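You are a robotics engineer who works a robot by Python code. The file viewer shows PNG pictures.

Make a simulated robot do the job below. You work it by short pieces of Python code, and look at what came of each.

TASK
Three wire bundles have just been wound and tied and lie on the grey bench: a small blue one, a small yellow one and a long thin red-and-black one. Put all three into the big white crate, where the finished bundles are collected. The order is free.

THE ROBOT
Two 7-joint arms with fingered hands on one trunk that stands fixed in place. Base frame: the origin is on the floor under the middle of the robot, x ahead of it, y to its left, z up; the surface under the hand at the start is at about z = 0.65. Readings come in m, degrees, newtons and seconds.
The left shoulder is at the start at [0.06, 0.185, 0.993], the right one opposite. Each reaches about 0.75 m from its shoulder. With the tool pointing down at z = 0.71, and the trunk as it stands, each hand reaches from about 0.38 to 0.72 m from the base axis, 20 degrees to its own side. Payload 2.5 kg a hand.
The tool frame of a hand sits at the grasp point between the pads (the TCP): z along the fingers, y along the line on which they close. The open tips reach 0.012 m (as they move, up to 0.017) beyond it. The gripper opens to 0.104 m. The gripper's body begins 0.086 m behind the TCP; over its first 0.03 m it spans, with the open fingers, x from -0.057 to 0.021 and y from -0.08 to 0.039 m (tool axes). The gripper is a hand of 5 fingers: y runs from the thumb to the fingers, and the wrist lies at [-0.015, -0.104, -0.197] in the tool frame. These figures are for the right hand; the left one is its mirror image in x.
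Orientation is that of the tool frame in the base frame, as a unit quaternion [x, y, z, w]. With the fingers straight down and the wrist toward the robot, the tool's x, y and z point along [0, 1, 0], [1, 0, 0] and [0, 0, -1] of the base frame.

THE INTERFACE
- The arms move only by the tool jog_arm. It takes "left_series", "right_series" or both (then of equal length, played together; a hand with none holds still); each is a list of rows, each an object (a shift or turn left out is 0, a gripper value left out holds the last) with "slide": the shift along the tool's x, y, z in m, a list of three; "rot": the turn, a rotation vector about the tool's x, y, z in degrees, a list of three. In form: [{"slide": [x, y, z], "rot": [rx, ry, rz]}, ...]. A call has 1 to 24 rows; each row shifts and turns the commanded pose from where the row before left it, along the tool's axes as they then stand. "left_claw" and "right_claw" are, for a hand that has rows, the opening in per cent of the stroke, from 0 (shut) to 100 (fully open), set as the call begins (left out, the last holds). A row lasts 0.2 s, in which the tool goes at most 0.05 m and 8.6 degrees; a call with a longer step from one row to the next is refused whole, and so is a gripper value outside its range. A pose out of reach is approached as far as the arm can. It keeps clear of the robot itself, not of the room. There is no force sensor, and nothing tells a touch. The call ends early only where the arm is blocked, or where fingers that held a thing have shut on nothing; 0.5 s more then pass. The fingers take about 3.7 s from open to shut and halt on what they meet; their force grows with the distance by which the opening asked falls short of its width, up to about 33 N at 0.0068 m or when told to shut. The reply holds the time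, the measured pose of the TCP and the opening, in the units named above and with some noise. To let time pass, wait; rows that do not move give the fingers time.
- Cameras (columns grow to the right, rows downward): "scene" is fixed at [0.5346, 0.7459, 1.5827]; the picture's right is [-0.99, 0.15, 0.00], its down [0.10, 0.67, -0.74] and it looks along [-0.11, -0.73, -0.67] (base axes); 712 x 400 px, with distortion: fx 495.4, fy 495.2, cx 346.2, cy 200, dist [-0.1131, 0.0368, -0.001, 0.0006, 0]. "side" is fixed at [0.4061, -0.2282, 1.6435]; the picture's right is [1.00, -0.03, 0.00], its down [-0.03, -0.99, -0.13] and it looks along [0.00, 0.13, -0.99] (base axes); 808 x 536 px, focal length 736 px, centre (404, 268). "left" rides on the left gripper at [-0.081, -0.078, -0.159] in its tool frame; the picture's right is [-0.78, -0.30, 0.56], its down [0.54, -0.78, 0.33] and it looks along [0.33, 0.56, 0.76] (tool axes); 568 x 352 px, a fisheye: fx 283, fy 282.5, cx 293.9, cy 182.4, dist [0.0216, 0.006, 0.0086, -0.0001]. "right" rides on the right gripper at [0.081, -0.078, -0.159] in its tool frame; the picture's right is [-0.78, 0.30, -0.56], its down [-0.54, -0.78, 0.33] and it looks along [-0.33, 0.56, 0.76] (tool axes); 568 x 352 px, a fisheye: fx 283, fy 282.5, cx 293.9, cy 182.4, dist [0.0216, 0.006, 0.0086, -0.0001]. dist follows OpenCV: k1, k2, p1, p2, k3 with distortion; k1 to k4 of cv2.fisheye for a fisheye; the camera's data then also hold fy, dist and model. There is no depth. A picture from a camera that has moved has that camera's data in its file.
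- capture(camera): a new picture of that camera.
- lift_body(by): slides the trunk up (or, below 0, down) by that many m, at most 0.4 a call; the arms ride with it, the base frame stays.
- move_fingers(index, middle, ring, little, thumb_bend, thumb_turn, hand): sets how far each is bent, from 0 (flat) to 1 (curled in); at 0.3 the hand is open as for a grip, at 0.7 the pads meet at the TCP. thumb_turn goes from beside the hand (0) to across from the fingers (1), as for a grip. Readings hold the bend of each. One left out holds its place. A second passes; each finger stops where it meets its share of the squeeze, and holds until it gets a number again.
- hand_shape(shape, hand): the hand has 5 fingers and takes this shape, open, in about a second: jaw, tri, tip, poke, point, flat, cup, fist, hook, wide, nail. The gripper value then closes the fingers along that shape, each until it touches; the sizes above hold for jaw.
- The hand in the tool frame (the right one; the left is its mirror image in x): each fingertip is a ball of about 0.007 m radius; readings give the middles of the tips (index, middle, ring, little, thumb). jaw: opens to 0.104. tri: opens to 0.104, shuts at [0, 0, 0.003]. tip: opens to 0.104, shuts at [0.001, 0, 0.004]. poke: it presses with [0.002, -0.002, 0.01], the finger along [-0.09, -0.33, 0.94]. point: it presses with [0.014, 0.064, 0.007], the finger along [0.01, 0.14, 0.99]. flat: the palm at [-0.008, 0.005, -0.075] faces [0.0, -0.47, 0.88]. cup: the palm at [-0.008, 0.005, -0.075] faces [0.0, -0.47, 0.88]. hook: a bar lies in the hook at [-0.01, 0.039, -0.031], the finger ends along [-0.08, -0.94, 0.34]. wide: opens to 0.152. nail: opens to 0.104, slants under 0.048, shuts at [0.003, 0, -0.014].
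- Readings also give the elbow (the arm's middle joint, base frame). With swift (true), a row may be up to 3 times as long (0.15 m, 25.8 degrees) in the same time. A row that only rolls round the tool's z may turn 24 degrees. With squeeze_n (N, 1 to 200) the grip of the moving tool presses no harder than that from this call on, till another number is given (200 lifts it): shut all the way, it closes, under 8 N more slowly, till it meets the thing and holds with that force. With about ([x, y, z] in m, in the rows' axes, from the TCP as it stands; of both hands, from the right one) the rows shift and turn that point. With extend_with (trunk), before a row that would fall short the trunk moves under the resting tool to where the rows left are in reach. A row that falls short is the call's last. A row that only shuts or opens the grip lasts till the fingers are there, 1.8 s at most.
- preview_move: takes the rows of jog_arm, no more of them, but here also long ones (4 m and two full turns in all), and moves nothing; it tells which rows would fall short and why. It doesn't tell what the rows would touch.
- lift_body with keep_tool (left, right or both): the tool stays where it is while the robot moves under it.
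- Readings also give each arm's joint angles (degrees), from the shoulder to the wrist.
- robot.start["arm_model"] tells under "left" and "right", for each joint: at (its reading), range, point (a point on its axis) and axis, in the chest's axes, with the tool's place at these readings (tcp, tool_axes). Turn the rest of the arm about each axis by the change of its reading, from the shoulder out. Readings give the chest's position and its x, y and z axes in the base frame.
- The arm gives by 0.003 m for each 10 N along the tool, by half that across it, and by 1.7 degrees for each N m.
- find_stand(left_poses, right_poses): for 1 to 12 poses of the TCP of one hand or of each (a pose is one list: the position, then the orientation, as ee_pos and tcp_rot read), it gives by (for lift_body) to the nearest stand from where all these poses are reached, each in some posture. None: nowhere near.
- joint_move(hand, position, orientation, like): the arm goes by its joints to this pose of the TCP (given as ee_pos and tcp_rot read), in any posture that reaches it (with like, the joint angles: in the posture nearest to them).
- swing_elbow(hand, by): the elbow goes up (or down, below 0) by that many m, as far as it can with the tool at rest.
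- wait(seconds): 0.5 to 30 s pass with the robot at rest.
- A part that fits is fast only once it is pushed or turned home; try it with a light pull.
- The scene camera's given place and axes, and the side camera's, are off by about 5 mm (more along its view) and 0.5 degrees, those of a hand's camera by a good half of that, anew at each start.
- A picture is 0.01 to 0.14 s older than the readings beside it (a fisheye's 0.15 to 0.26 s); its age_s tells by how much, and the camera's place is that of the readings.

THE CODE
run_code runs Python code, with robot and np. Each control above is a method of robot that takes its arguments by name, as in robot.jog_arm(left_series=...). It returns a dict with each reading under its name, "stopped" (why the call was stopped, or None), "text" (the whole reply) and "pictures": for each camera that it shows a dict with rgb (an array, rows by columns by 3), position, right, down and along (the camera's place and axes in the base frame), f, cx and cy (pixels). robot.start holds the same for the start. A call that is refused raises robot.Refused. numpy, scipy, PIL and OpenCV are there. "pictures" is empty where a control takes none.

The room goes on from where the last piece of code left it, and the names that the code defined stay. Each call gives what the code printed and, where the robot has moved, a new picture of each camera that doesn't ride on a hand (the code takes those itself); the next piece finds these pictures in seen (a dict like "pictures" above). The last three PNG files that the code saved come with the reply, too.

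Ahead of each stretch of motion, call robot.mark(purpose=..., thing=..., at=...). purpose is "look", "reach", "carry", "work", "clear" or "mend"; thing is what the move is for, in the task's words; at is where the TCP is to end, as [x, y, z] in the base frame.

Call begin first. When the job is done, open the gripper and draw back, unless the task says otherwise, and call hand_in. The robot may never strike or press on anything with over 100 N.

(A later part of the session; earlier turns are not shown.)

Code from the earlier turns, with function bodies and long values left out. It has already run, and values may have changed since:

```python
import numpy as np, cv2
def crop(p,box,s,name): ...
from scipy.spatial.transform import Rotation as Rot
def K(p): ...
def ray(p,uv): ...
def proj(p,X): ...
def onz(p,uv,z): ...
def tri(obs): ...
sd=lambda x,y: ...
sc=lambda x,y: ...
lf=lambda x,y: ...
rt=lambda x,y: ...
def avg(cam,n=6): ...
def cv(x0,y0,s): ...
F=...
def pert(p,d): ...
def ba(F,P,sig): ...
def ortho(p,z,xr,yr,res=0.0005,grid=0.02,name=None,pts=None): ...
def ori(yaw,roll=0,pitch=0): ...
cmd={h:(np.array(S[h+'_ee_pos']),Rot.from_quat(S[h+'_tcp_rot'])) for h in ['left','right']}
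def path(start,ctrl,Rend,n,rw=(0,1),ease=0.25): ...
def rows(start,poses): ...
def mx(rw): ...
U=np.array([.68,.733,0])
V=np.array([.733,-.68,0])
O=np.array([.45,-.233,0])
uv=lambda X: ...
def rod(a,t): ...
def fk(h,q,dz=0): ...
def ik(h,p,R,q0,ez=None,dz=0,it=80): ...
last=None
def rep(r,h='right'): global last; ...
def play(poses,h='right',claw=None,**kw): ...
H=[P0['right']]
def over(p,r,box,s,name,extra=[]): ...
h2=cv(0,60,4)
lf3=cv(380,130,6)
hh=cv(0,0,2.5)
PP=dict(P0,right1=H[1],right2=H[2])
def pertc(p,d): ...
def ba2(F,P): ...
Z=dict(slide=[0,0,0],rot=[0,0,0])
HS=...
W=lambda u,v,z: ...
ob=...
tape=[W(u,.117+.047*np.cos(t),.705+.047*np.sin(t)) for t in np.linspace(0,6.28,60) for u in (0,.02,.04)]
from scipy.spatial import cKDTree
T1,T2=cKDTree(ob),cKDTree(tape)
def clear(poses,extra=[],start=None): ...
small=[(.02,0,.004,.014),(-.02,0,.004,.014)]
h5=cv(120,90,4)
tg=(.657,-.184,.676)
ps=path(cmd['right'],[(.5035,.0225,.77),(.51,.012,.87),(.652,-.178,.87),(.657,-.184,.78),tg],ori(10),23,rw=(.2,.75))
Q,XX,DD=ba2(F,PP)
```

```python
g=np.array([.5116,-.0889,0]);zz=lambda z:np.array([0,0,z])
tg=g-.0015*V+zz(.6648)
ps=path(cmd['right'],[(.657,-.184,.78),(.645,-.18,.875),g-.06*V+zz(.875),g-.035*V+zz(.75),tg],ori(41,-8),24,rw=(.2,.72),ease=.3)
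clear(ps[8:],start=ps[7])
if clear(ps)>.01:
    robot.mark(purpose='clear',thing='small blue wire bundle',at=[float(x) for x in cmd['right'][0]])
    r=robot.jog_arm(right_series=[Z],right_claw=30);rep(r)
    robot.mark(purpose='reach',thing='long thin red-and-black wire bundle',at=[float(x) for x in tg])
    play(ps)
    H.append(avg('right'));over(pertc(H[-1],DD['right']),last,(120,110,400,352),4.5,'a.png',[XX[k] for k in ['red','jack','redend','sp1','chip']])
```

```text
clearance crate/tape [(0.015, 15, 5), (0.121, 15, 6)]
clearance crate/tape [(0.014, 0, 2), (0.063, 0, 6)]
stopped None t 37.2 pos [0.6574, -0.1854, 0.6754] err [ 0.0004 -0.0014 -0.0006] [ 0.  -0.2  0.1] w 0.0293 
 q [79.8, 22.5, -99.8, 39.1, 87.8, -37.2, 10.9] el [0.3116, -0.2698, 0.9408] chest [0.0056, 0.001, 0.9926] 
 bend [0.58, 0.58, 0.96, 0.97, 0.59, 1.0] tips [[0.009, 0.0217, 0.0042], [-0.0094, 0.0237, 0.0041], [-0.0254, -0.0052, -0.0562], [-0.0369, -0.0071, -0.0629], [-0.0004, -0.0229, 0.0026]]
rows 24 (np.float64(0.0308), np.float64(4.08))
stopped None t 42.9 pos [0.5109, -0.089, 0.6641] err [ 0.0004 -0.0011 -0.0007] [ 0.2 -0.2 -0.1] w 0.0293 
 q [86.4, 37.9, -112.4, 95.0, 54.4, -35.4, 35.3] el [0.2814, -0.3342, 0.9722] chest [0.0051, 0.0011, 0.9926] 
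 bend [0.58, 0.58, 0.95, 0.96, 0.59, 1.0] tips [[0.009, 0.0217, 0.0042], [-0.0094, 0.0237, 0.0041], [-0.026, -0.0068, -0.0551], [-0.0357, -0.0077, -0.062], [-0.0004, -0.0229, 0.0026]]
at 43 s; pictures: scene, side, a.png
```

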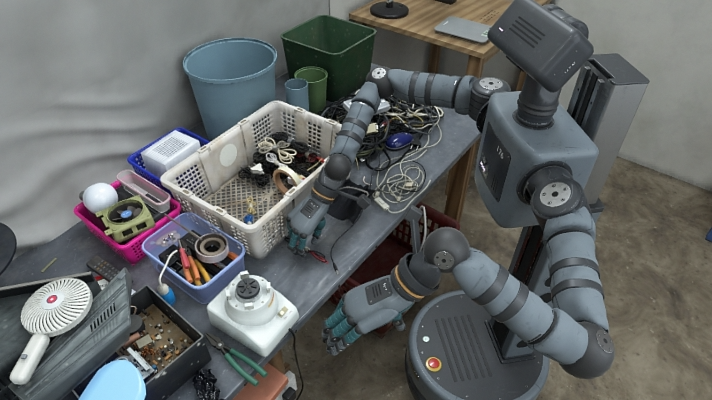

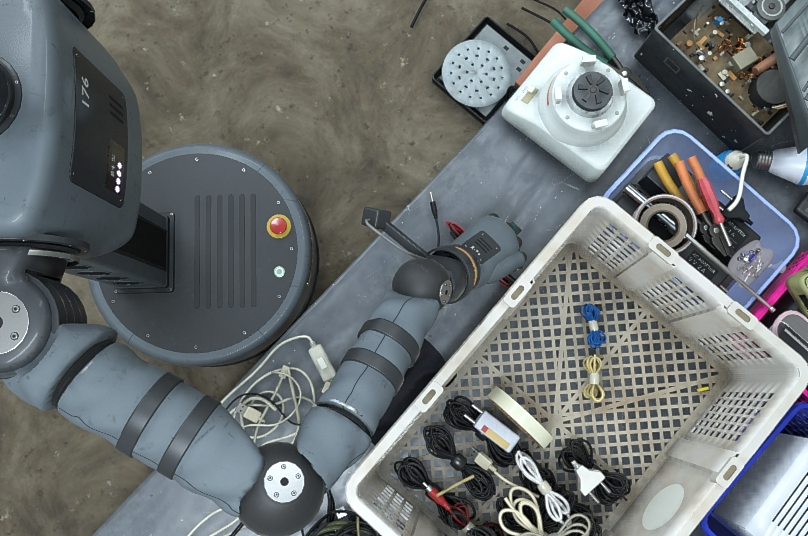

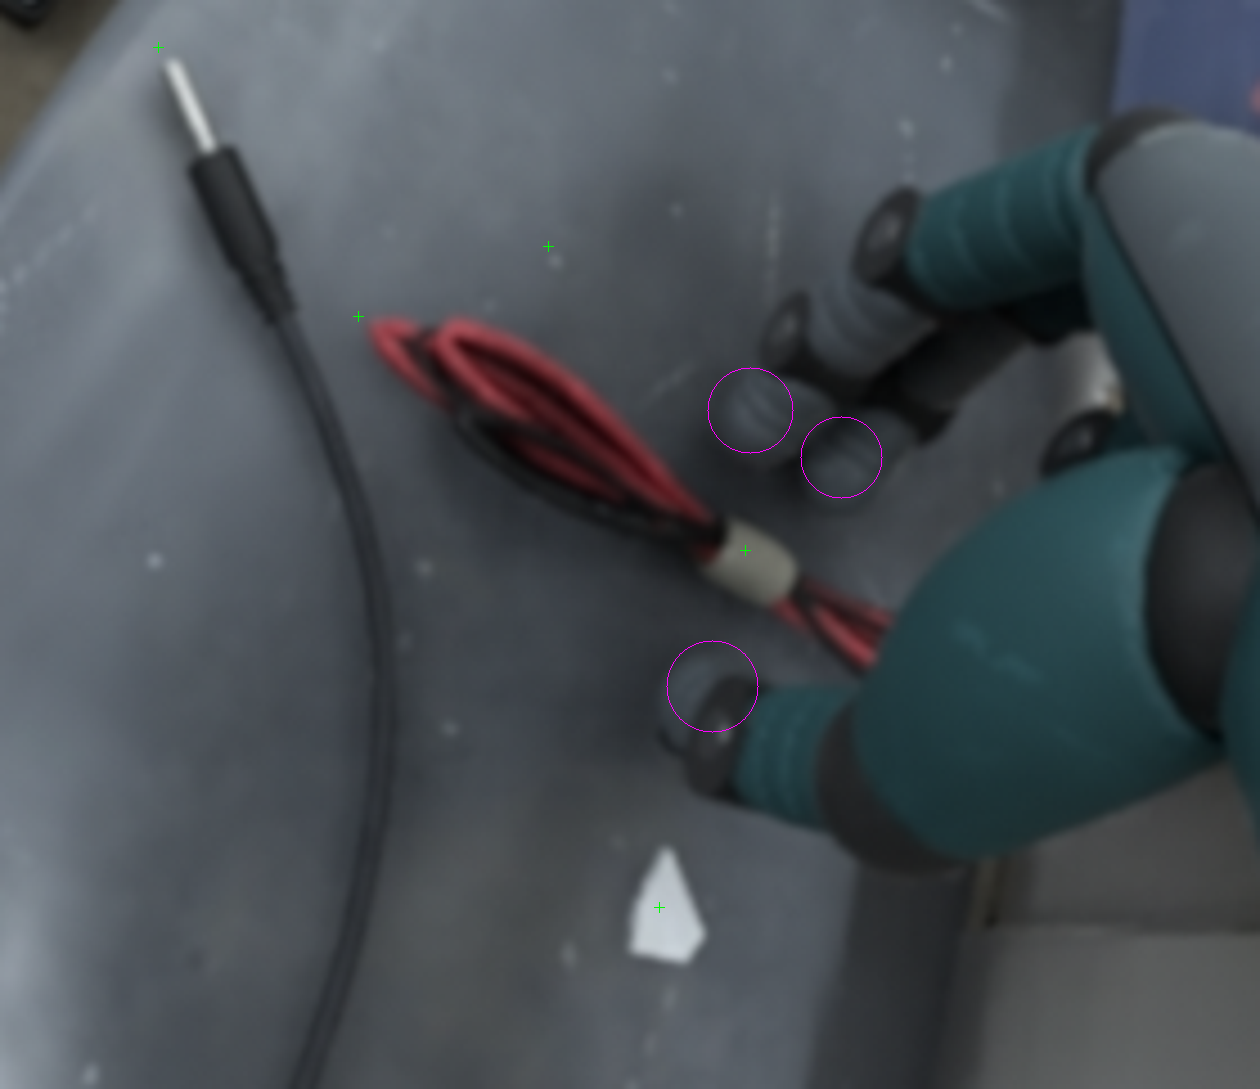

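```python
h7=cv(120,110,4.5);PP['right7']=H[-1]
for k,u in dict(jack=(170,60),red=(752,563),chip=(666,918),sp1=(555,261),redend=(369,324)).items():F[k]['right7']=h7(*u)
h3=cv(170,110,5);PP['right3']=H[3]
for k,u in dict(chip=(478,116),sp2=(31,735),sp3=(203,769)).items():F[k]['right3']=h3(*u)
F['sp4']=dict(right2=h2(733,681),right3=h3(136,532),right7=h7(154,560),side=sd(311,469),left=lf3(746,854))
F['sp5']=dict(right2=h2(739,495),right3=h3(144,265),right7=h7(425,568))
F['sp6']=dict(right2=h2(841,497),right3=h3(290,271),right7=h7(450,729))
PP['right6']=H[6];F['red']['right6']=hh(54,817)
PP['right4']=H[4];F['ybit']['right4']=hh(821,296)
Q,XX,DD=ba2(F,PP)
print(np.array(last['right_ee_pos'])+Rot.from_quat(last['right_tcp_rot']).apply(np.array(last['right_fingertips'])))
```

```text
rms 0.5045364430575638
side [-0.0008 -0.0024 -0.0031] [-0.07 -0.17 -0.1 ]
scene [ 0.0017  0.     -0.0077] [-0.05 -0.37 -0.34]
left [-0.0019  0.0017  0.0003] [-0.02 -0.06  0.07]
right [-0.0005 -0.0022 -0.0002] [-0.15  0.04 -0.21]
blue [0.5043 0.0229 0.6653] [0.0005 0.0004 0.0018]
yellow [ 0.3945 -0.111   0.6659] [0.0005 0.0006 0.0018]
red [ 0.5126 -0.0894  0.6596] [0.0004 0.0004 0.0015]
chip [ 0.4779 -0.134   0.655 ] [0.0005 0.0006 0.0016]
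jack [0.4454 0.0028 0.6566] [0.0004 0.0004 0.0017]
redend [ 0.4643 -0.0386  0.6557] [0.0005 0.0004 0.0018]
slotA [ 0.5357 -0.152   0.8008] [0.0007 0.0006 0.0018]
slotB [ 0.7063 -0.1075  0.8011] [0.0011 0.0007 0.0018]
slotC [ 0.7919 -0.186   0.8002] [0.0016 0.0009 0.0022]
slotD [ 0.7632 -0.3606  0.8002] [0.0017 0.0012 0.0024]
ybit [ 0.7963 -0.2753  0.6597] [0.0016 0.001  0.0022]
mixtop [0.6457 0.0988 0.7699] [0.0011 0.0011 0.0022]
mixsw [0.5833 0.1266 0.7035] [0.0009 0.0009 0.002 ]
scrtip [ 0.8162 -0.0941  0.7295] [0.0018 0.0009 0.0026]
plug [ 0.6286 -0.3796  0.7008] [0.0014 0.0013 0.0028]
wtie [ 0.5714 -0.3869  0.7088] [0.0013 0.0014 0.0035]
sp1 [ 0.5004 -0.0348  0.6522] [0.0006 0.0004 0.0018]
sp2 [ 0.4055 -0.0381  0.653 ] [0.0004 0.0005 0.0026]
sp3 [ 0.3945 -0.0578  0.6531] [0.0005 0.0006 0.0023]
sp4 [ 0.4263 -0.0597  0.6532] [0.0004 0.0005 0.002 ]
sp5 [ 0.4624 -0.0724  0.6526] [0.0007 0.0005 0.0021]
sp6 [ 0.4576 -0.0942  0.6524] [0.0007 0.0007 0.0022]
[[ 0.52178406 -0.06848841  0.65859165]
 [ 0.53525572 -0.08088945  0.66129321]
 [ 0.51769906 -0.10684852  0.72235335]
 [ 0.52270714 -0.1139226   0.73056229]
 [ 0.49413137 -0.10462681  0.66166161]]
at 43 s; pictures: none, as the robot has not moved
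```

```python
r=robot.jog_arm(right_series=[Z],right_claw=0,squeeze_n=8);rep(r)
H.append(avg('right'));over(pertc(H[-1],DD['right']),last,(120,110,400,352),4.5,'a.png',[XX[k] for k in ['red','jack','redend','sp1','chip']])
```

```text
stopped None t 44.8 pos [0.5109, -0.0888, 0.6656] err [ 0.0004 -0.0009  0.0008] [ 0.2 -0.2 -0.1] w 0.001 
 q [86.5, 37.8, -112.4, 95.0, 54.5, -35.6, 35.3] el [0.2883, -0.3365, 0.9724] chest [0.0035, 0.0006, 0.9929] 
 bend [0.69, 0.7, 0.99, 1.0, 0.69, 1.0] tips [[0.0088, 0.0087, 0.0037], [-0.0085, 0.0069, 0.004], [-0.0252, -0.0072, -0.0613], [-0.0356, -0.0081, -0.0658], [-0.0001, -0.0099, 0.0035]]
at 45 s; pictures: scene, side, a.png
```

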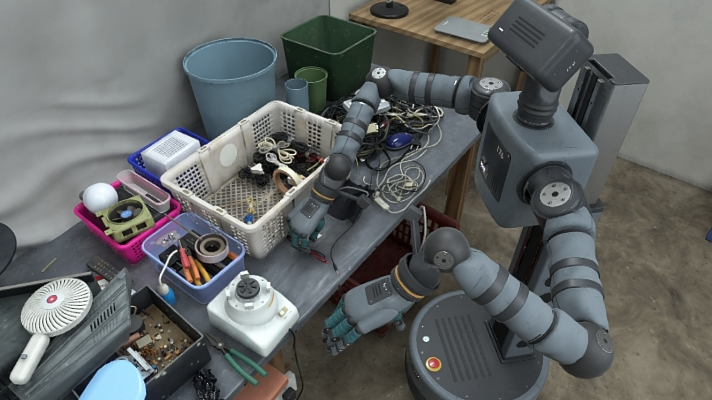

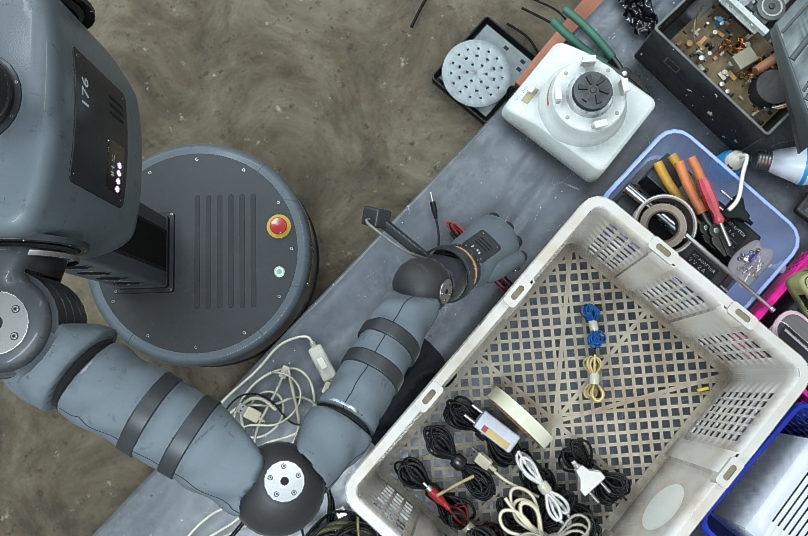

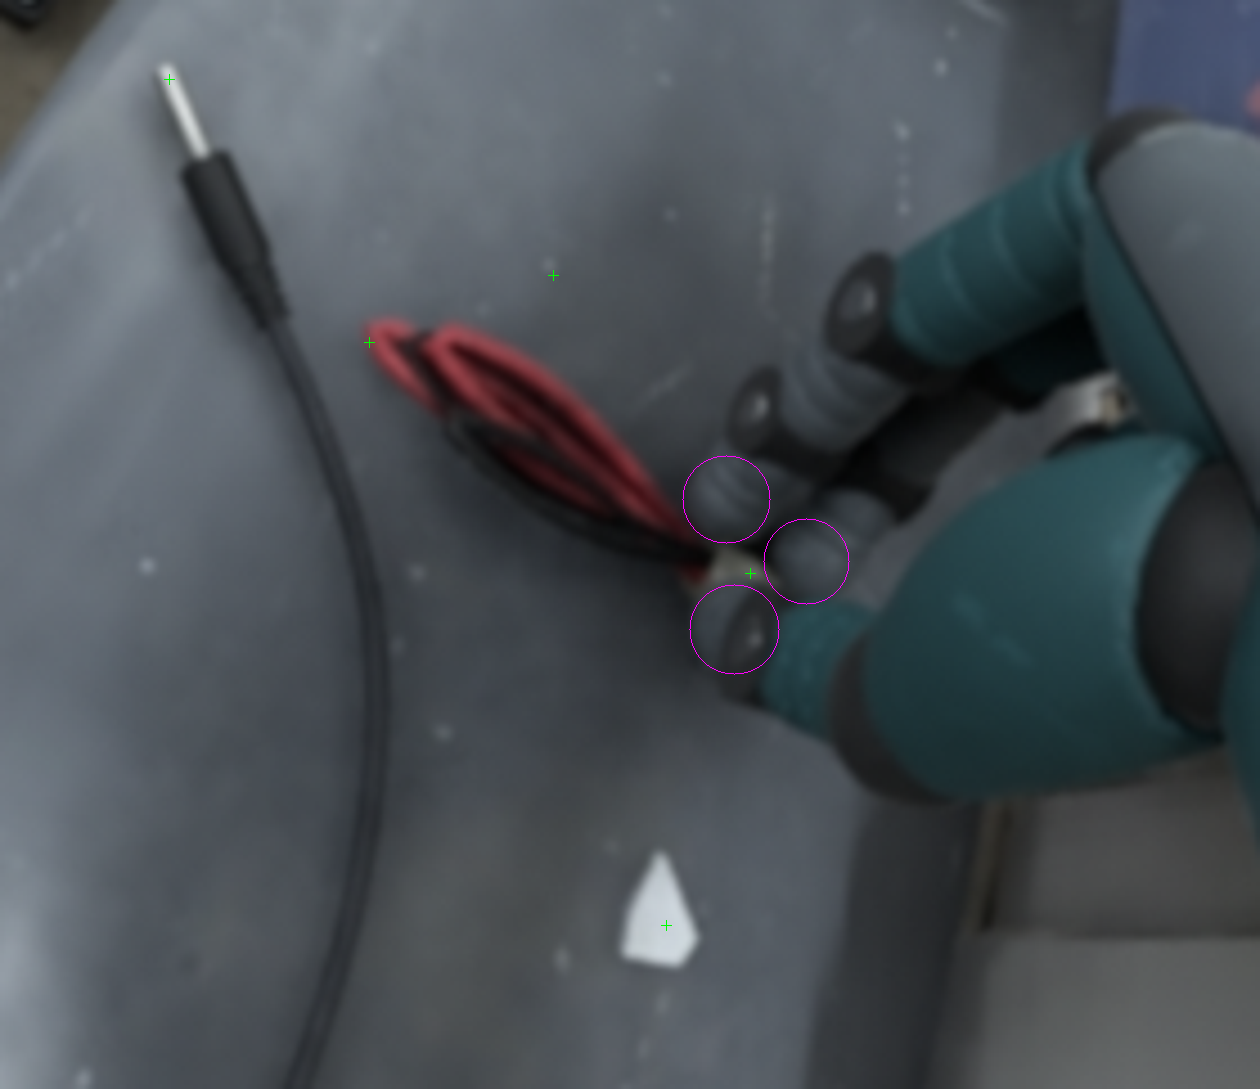

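```python
robot.mark(purpose='carry',thing='long thin red-and-black wire bundle',at=[.605,-.218,.674])
play(path(cmd['right'],[g-.010*V+zz(.686)],ori(41,-8),4,ease=.4))
H.append(avg('right'));over(pertc(H[-1],DD['right']),last,(120,110,400,352),4.5,'a.png',[XX[k] for k in ['red','jack','redend','sp1','chip']])
crop(avg('scene'),(270,200,370,290),10,'b.png')
```

```text
rows 4 (np.float64(0.0077), np.float64(0.0))
stopped None t 46.1 pos [0.5042, -0.0828, 0.6871] err [-0.0001 -0.0007  0.0011] [ 0.2 -0.2 -0.1] w 0.0001 
 q [89.0, 38.6, -111.3, 98.7, 55.8, -38.8, 35.9] el [0.2837, -0.3401, 0.9836] chest [0.0036, 0.0006, 0.9928] 
 bend [0.7, 0.71, 1.0, 1.0, 0.71, 1.0] tips [[0.0077, 0.0051, 0.004], [-0.0089, 0.0038, 0.0028], [-0.0244, -0.0053, -0.0652], [-0.0363, -0.0059, -0.0703], [0.0, -0.0036, 0.0017]]
at 46 s; pictures: scene, side, a.png, b.png
```

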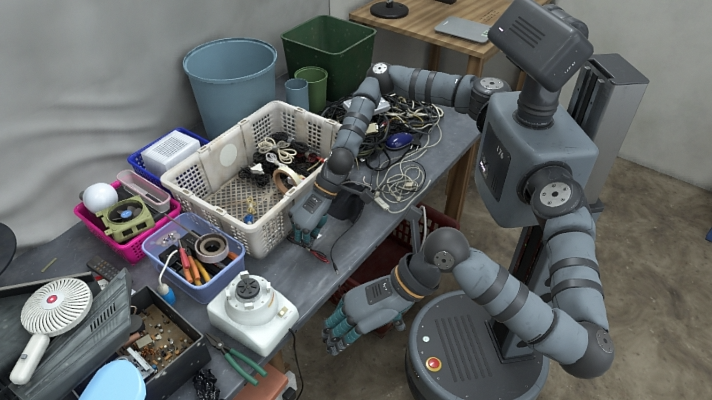

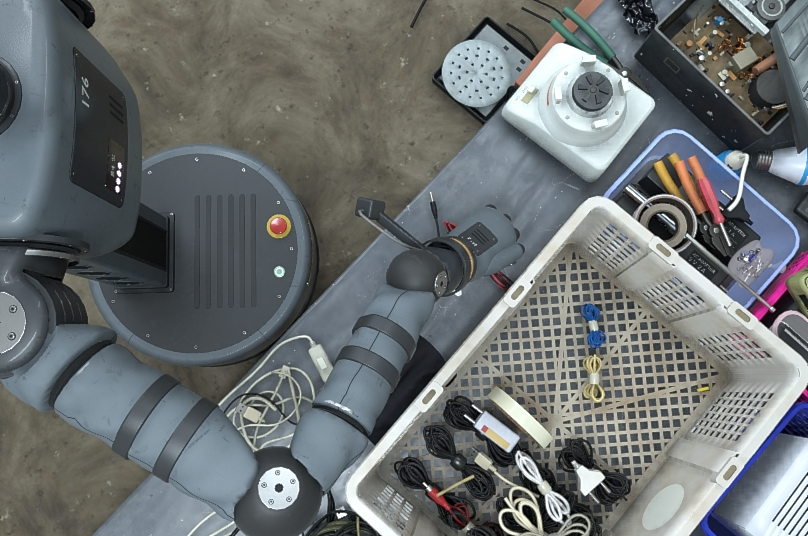

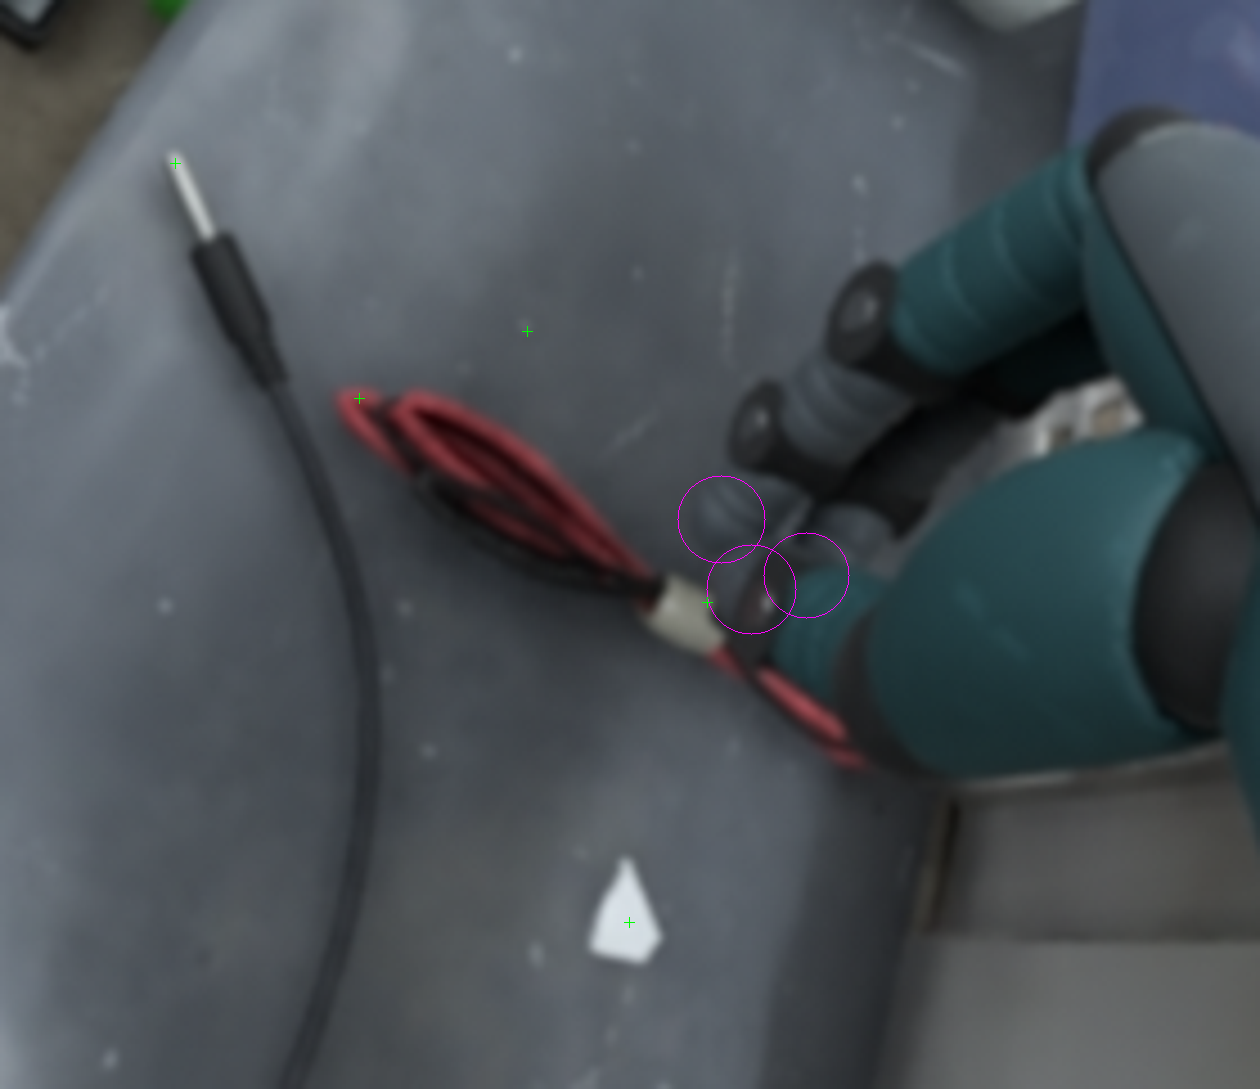

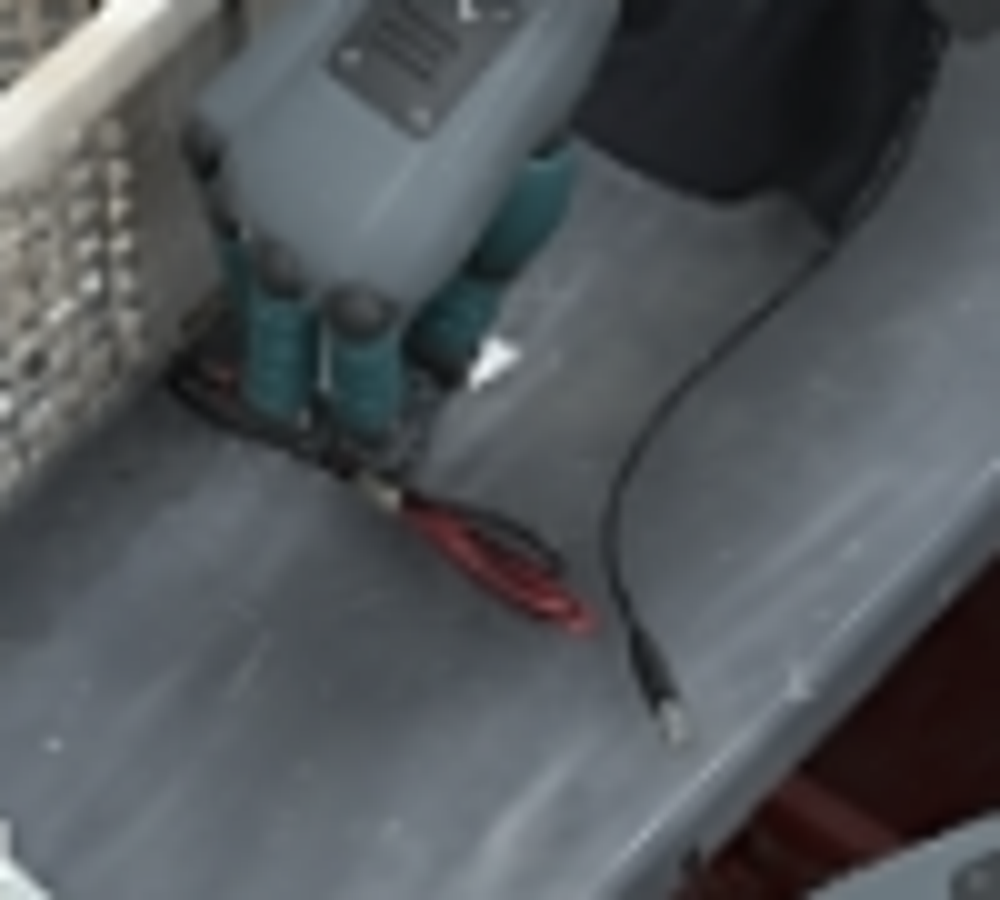

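```python
PP['right8']=H[8];PP['right9']=H[9]
for k,u in dict(jack=(163,64),chip=(658,922),sp1=(549,265),sp4=(147,565),sp5=(417,572),sp6=(443,732)).items():F[k]['right8']=h7(*u)
for k,u in dict(jack=(171,153),chip=(625,922),sp1=(523,325),sp4=(165,605),sp5=(405,608),sp6=(428,751)).items():F[k]['right9']=h7(*u)
F2={k:{c:u for c,u in v.items() if c!='right7'} for k,v in F.items()};P2={c:p for c,p in PP.items() if c!='right7'}
Q,XX,DD=ba2(F2,P2)
for k in ['chip','jack','sp1','sp4','sp5','sp6']:
    print(k,tri([(PP[c],u) for c,u in F2[k].items() if c in('right2','right3','right5','right8','right9')]))
print(onz(Q['right9'],h7(688,617),XX['red'][2]),onz(Q['right9'],h7(337,394),XX['redend'][2]))
# fingertip check of camera mount
over(H[9],last,(220,170,340,280),9,'a.png');over(Q['right9'],last,(220,170,340,280),9,'b.png')
```

```text
rms 0.4741933894153488
side [-0.001  -0.0014 -0.0029] [-0.01 -0.22 -0.02]
scene [ 0.0013 -0.0003 -0.0074] [-0.1  -0.31 -0.33]
left [-0.0013  0.0025  0.0004] [-0.01 -0.03  0.15]
right [-0.0008 -0.001   0.0004] [-0.2  -0.01 -0.12]
blue [0.5034 0.0229 0.6648] [0.0005 0.0004 0.0017]
yellow [ 0.3935 -0.1109  0.6646] [0.0005 0.0006 0.0018]
red [ 0.5119 -0.0894  0.6584] [0.0004 0.0004 0.0015]
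chip [ 0.4769 -0.1341  0.6538] [0.0005 0.0005 0.0016]
jack [0.4444 0.0032 0.6569] [0.0004 0.0004 0.0017]
redend [ 0.4636 -0.0387  0.6538] [0.0005 0.0004 0.002 ]
slotA [ 0.5348 -0.1522  0.7995] [0.0007 0.0006 0.0018]
slotB [ 0.7057 -0.1079  0.7999] [0.0011 0.0007 0.0018]
slotC [ 0.7913 -0.1866  0.7988] [0.0016 0.0009 0.0022]
slotD [ 0.7623 -0.3613  0.7985] [0.0017 0.0012 0.0024]
ybit [ 0.7952 -0.2758  0.6585] [0.0016 0.001  0.0022]
mixtop [0.6452 0.0986 0.769 ] [0.0011 0.0011 0.0022]
mixsw [0.5827 0.1266 0.7026] [0.0009 0.0009 0.002 ]
scrtip [ 0.8156 -0.0945  0.7282] [0.0018 0.0009 0.0026]
plug [ 0.6275 -0.38    0.6991] [0.0014 0.0013 0.0028]
wtie [ 0.5703 -0.3872  0.7071] [0.0013 0.0014 0.0036]
sp1 [ 0.4993 -0.0346  0.6521] [0.0006 0.0004 0.0018]
sp2 [ 0.4046 -0.0378  0.652 ] [0.0004 0.0005 0.0026]
sp3 [ 0.3936 -0.0575  0.652 ] [0.0004 0.0005 0.0023]
sp4 [ 0.4253 -0.0594  0.6523] [0.0004 0.0004 0.002 ]
sp5 [ 0.4613 -0.072   0.652 ] [0.0006 0.0004 0.0021]
sp6 [ 0.4566 -0.0939  0.6516] [0.0006 0.0006 0.0021]
chip (array([ 0.4773, -0.1353,  0.6533]), [0.0004, 0.0004, 0.0008, 0.0005, 0.0003])
jack (array([0.4443, 0.003 , 0.6573]), [0.0007, 0.0005, 0.0005, 0.0006])
sp1 (array([ 0.4988, -0.0351,  0.6538]), [0.0004, 0.0002, 0.0003])
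sp4 (array([ 0.4252, -0.0599,  0.6532]), [0.0006, 0.0002, 0.0003, 0.0006])
sp5 (array([ 0.4609, -0.0723,  0.6536]), [0.0004, 0.0002, 0.0002, 0.0005])
sp6 (array([ 0.4561, -0.094 ,  0.6534]), [0.0006, 0.0001, 0.0003, 0.0005])
[ 0.50742218 -0.09103732  0.65842775] [ 0.46116938 -0.03770461  0.65384695]
at 46 s; pictures: a.png, b.png
```

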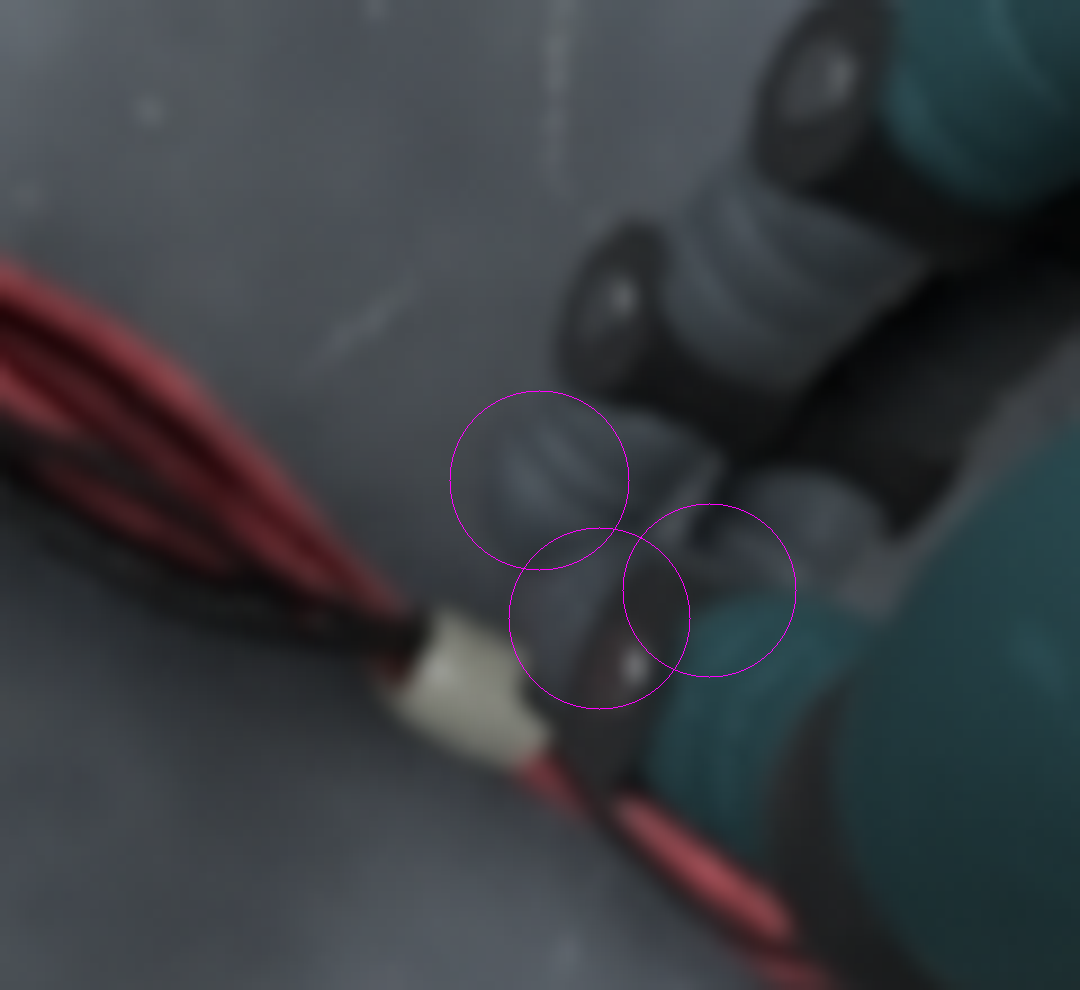

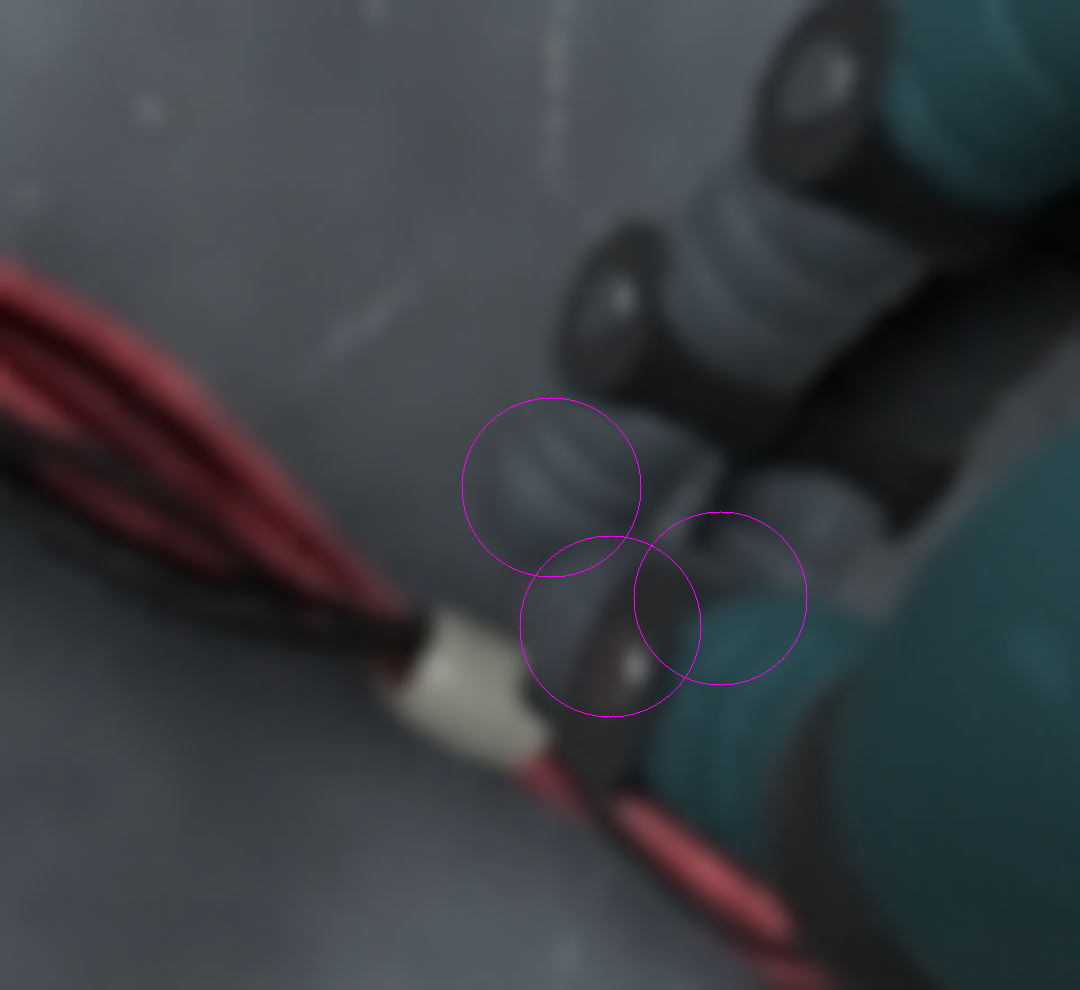

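```python
g=np.array([.5078,-.0908,0]);tg=g-.0005*V+zz(.6618)
ps=path(cmd['right'],[g-.003*V+zz(.684),tg],ori(40,-5),6,rw=(0,.7),ease=.5)
print([p[0][2].round(4) for p in ps])
if clear(ps)>.007:
    robot.mark(purpose='mend',thing='long thin red-and-black wire bundle',at=[float(x) for x in tg])
    play([cmd['right']]+ps,claw=24)
    H.append(avg('right'));over(pertc(H[-1],DD['right']),last,(120,110,400,352),4.5,'a.png',[XX[k] for k in ['jack','sp1','chip','sp4','sp5','sp6']])
    print(np.array(last['right_ee_pos'])+Rot.from_quat(last['right_tcp_rot']).apply(np.array(last['right_fingertips'])))
```

```text
[np.float64(0.6852), np.float64(0.6814), np.float64(0.675), np.float64(0.6685), np.float64(0.6636), np.float64(0.6618)]
clearance crate/tape [(0.01, 3, 5), (0.114, 5, 6)]
rows 7 (np.float64(0.0067), np.float64(1.37))
stopped None t 48.6 pos [0.508, -0.091, 0.6634] err [ 0.0006 -0.0005  0.0016] [-0.3 -0.2  0. ] w 0.0236 
 q [85.5, 39.1, -111.6, 94.2, 57.9, -33.6, 33.2] el [0.2805, -0.3406, 0.9647] chest [0.0033, 0.0007, 0.9929] 
 bend [0.61, 0.6, 0.95, 0.96, 0.61, 1.0] tips [[0.0093, 0.0191, 0.0042], [-0.0093, 0.0193, 0.0035], [-0.0253, -0.0069, -0.0562], [-0.0364, -0.0082, -0.0619], [-0.0004, -0.0194, 0.0032]]
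[[ 0.51693571 -0.07190172  0.65846556]
 [ 0.52894973 -0.08591912  0.66084587]
 [ 0.51543855 -0.11101651  0.72162497]
 [ 0.52119509 -0.11994424  0.72829939]
 [ 0.49359525 -0.10399061  0.6601585 ]]
at 49 s; pictures: scene, side, a.png
```

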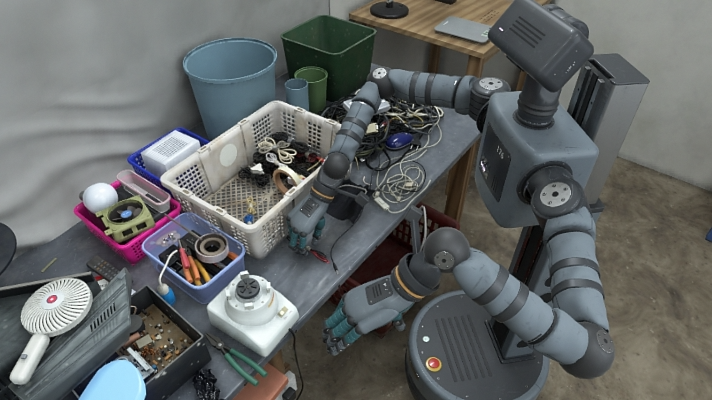

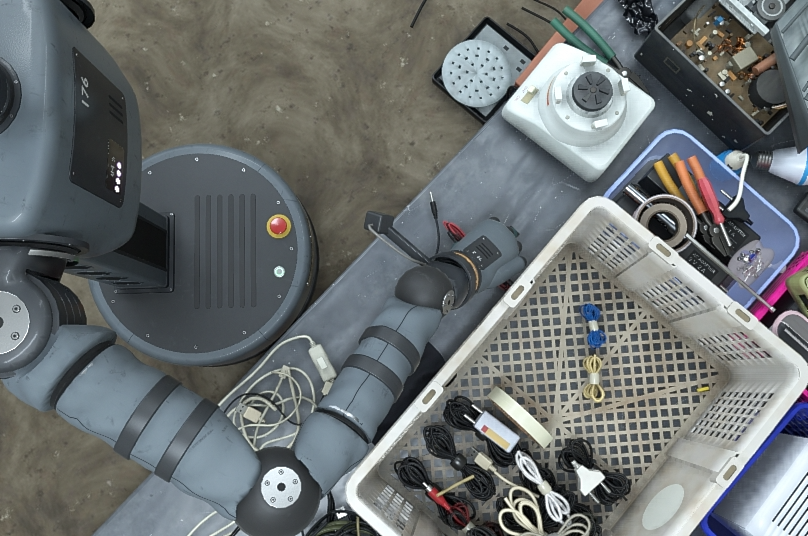

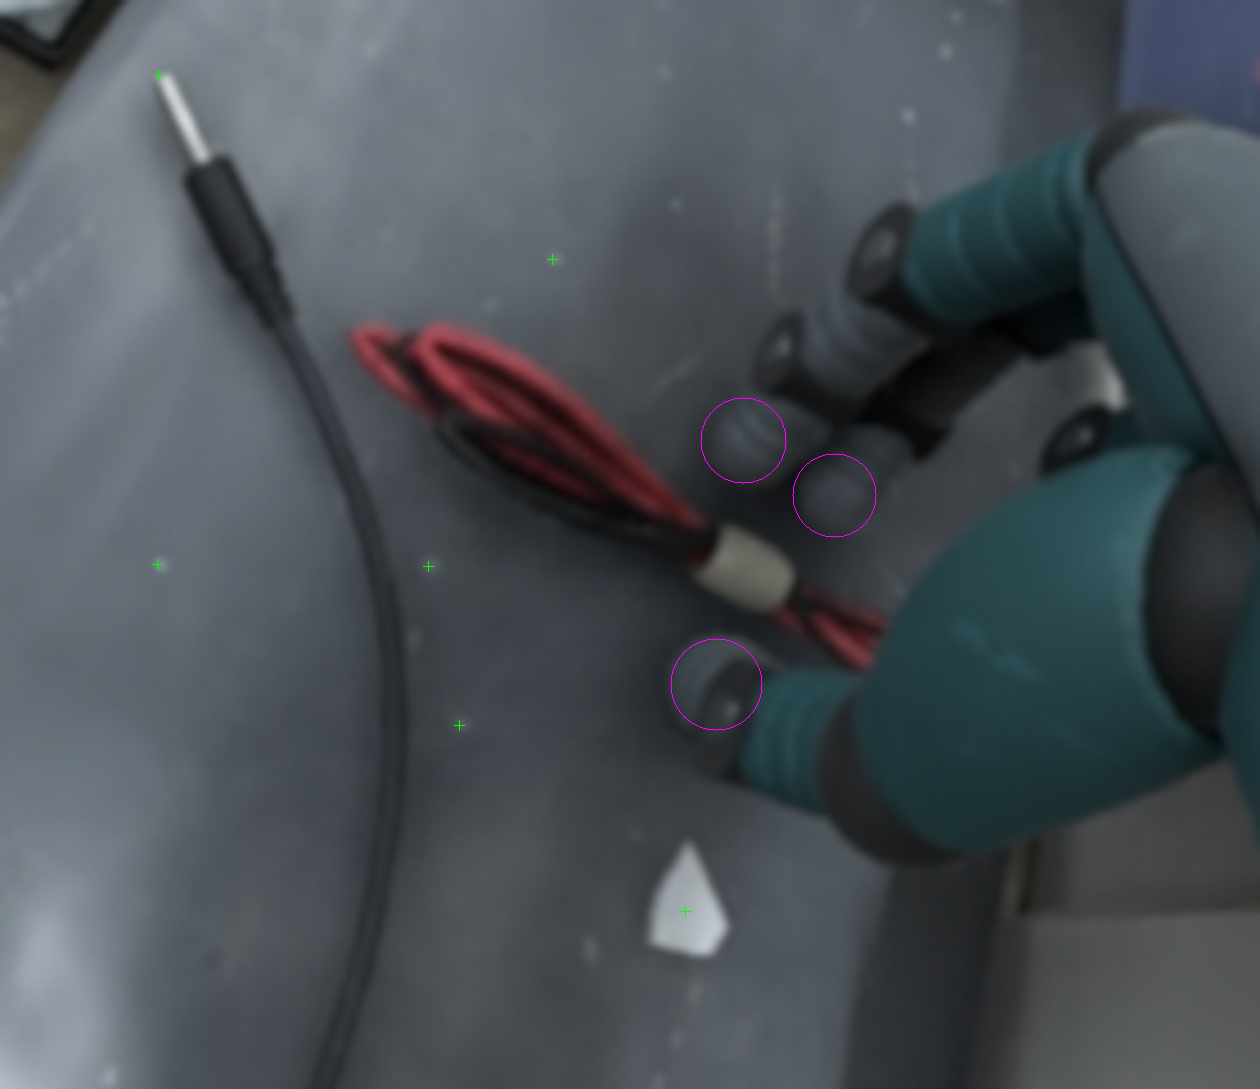

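```python
play([(cmd['right'][0]-zz(.001),ori(40,-5)),(cmd['right'][0]-zz(.002),ori(40,-5))])
print(np.array(last['right_ee_pos'])+Rot.from_quat(last['right_tcp_rot']).apply(np.array(last['right_fingertips'])))
```

```text
rows 2 (np.float64(0.001), np.float64(0.0))
stopped None t 49.2 pos [0.5083, -0.091, 0.6629] err [ 0.0009 -0.0005  0.0031] [-0.2 -0.1  0.1] w 0.0245 
 q [85.3, 39.0, -111.5, 94.0, 57.7, -33.5, 33.3] el [0.2816, -0.3421, 0.9654] chest [0.0031, 0.0006, 0.9916] 
 bend [0.61, 0.6, 0.95, 0.96, 0.61, 1.0] tips [[0.0093, 0.0191, 0.0042], [-0.0093, 0.0193, 0.0035], [-0.0253, -0.0069, -0.0562], [-0.0364, -0.0082, -0.0619], [-0.0004, -0.0194, 0.0032]]
[[ 0.51726217 -0.07191365  0.65796738]
 [ 0.5292545  -0.08595539  0.66031334]
 [ 0.51580498 -0.11108434  0.72109308]
 [ 0.52155688 -0.12002887  0.72774898]
 [ 0.49386557 -0.10396101  0.65967207]]
at 49 s; pictures: scene, side
```

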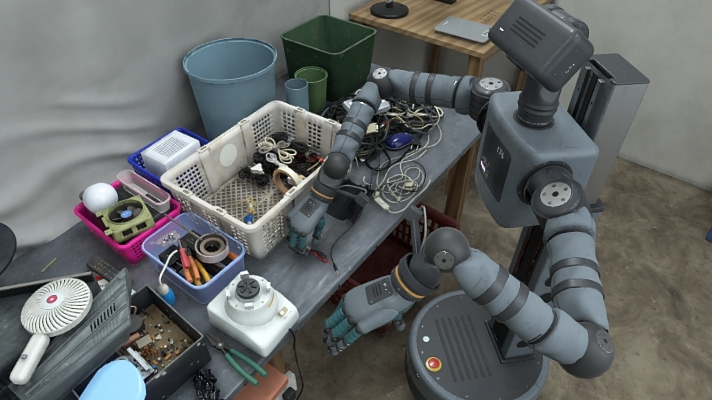

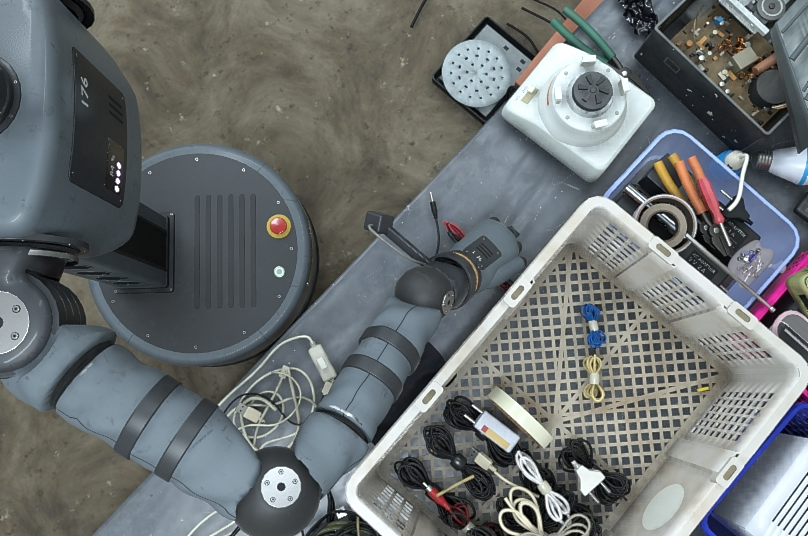

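```python
r=robot.jog_arm(right_series=[Z],right_claw=0,squeeze_n=10);rep(r)
H.append(avg('right'));over(pertc(H[-1],DD['right']),last,(180,150,360,300),7,'a.png',[XX[k] for k in ['jack','sp1','chip']])
print(np.array(last['right_ee_pos'])+Rot.from_quat(last['right_tcp_rot']).apply(np.array(last['right_fingertips'])))
```

```text
stopped None t 51.1 pos [0.5087, -0.089, 0.6626] err [0.0013 0.0015 0.0028] [-0.3 -0.2  0.1] w 0.0024 
 q [85.3, 39.0, -111.4, 94.0, 57.6, -33.5, 33.4] el [0.2813, -0.3396, 0.965] chest [0.0033, 0.0007, 0.9916] 
 bend [0.69, 0.69, 0.99, 1.0, 0.68, 1.0] tips [[0.009, 0.0086, 0.0034], [-0.0085, 0.0081, 0.0049], [-0.0245, -0.0066, -0.0611], [-0.0365, -0.0069, -0.0668], [-0.0004, -0.0107, 0.003]]
[[ 0.50975867 -0.07683018  0.6584413 ]
 [ 0.52064339 -0.09062386  0.6585271 ]
 [ 0.5155175  -0.10790613  0.72563253]
 [ 0.52259945 -0.11689104  0.73239251]
 [ 0.5009329  -0.09636934  0.65959753]]
at 51 s; pictures: scene, side, a.png
```

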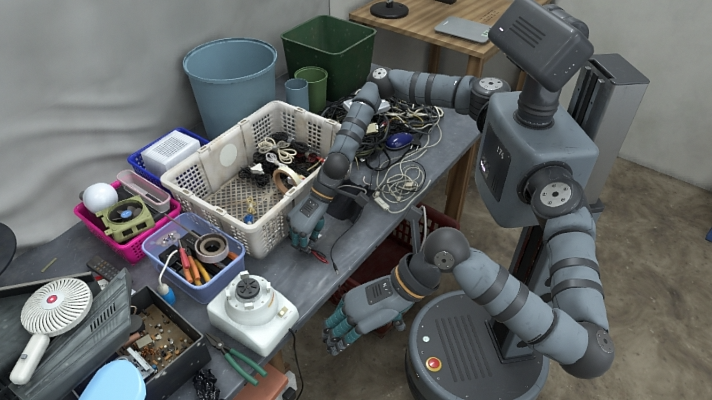

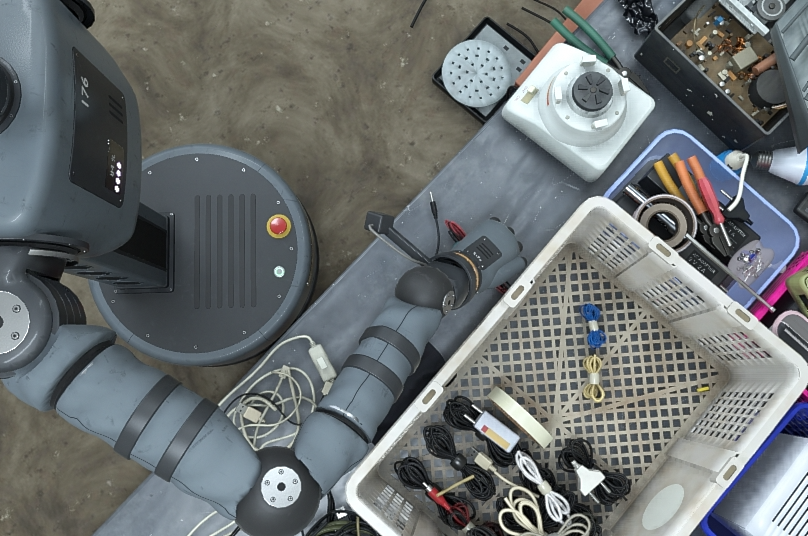

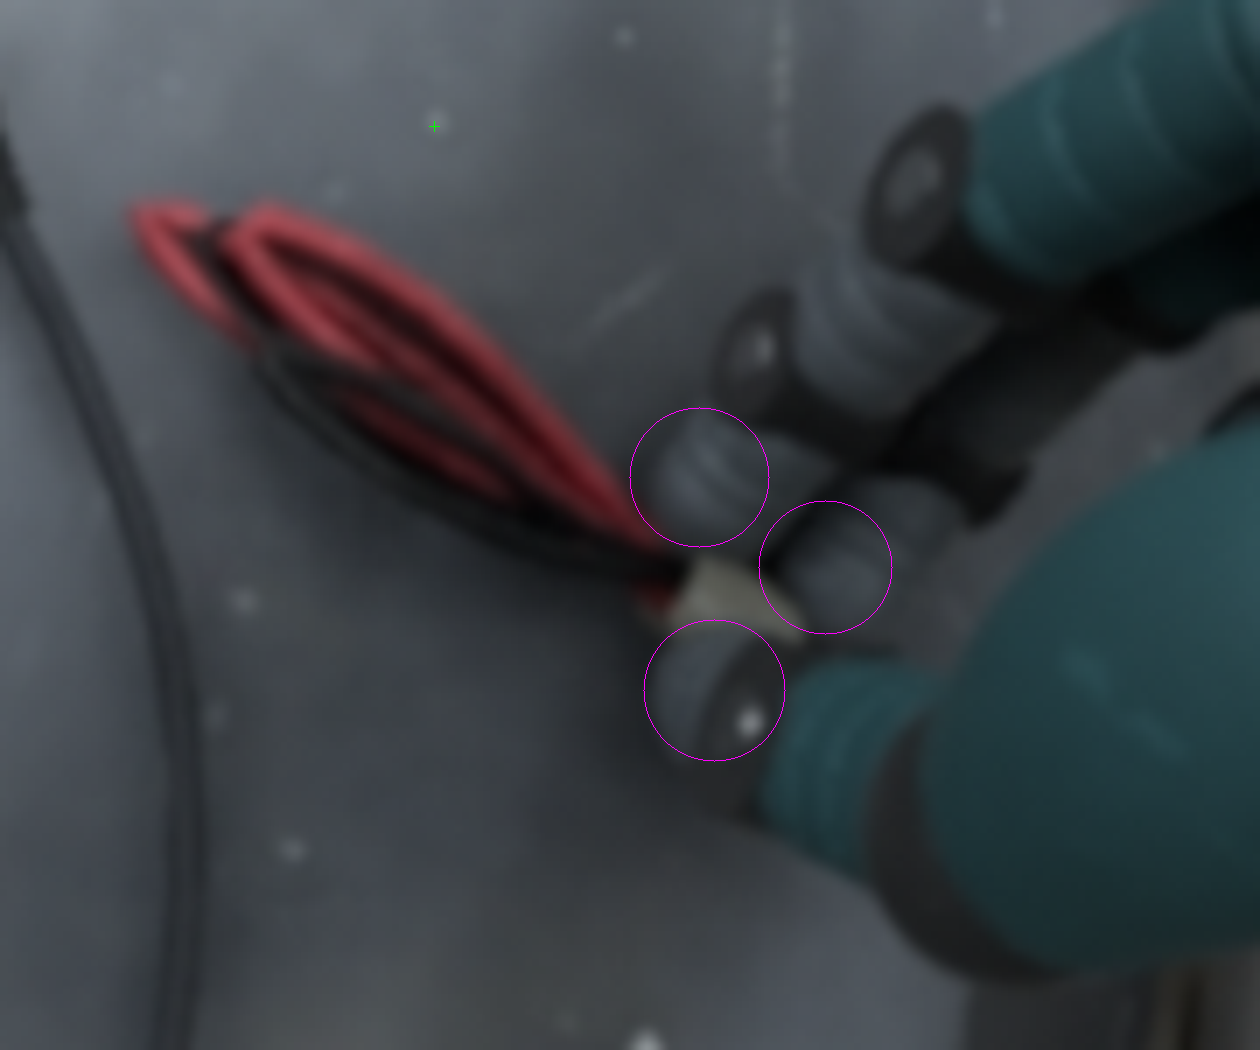

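```python
robot.mark(purpose='carry',thing='long thin red-and-black wire bundle',at=[.605,-.218,.672])
play(path(cmd['right'],[g-.0005*V+zz(.672),g-.010*V+zz(.69)],ori(40,-5),5,ease=.35))
H.append(avg('right'));over(pertc(H[-1],DD['right']),last,(180,150,360,300),7,'a.png',[XX[k] for k in ['jack','sp1','chip']])
crop(avg('scene'),(270,200,370,290),10,'b.png')
```

```text
rows 5 (np.float64(0.0084), np.float64(0.0))
stopped None t 52.6 pos [0.5013, -0.0844, 0.6897] err [ 0.0008 -0.0004 -0.0003] [-0.1 -0.   0.1] w 0.0015 
 q [89.5, 40.0, -111.6, 98.6, 59.3, -36.9, 34.9] el [0.2794, -0.3431, 0.9835] chest [0.0034, 0.0004, 0.9935] 
 bend [0.69, 0.69, 1.0, 1.0, 0.68, 1.0] tips [[0.008, 0.0076, 0.0039], [-0.0085, 0.0081, 0.0049], [-0.0257, -0.0048, -0.0664], [-0.0378, -0.0055, -0.0698], [-0.0004, -0.0107, 0.003]]
at 53 s; pictures: scene, side, a.png, b.png
```

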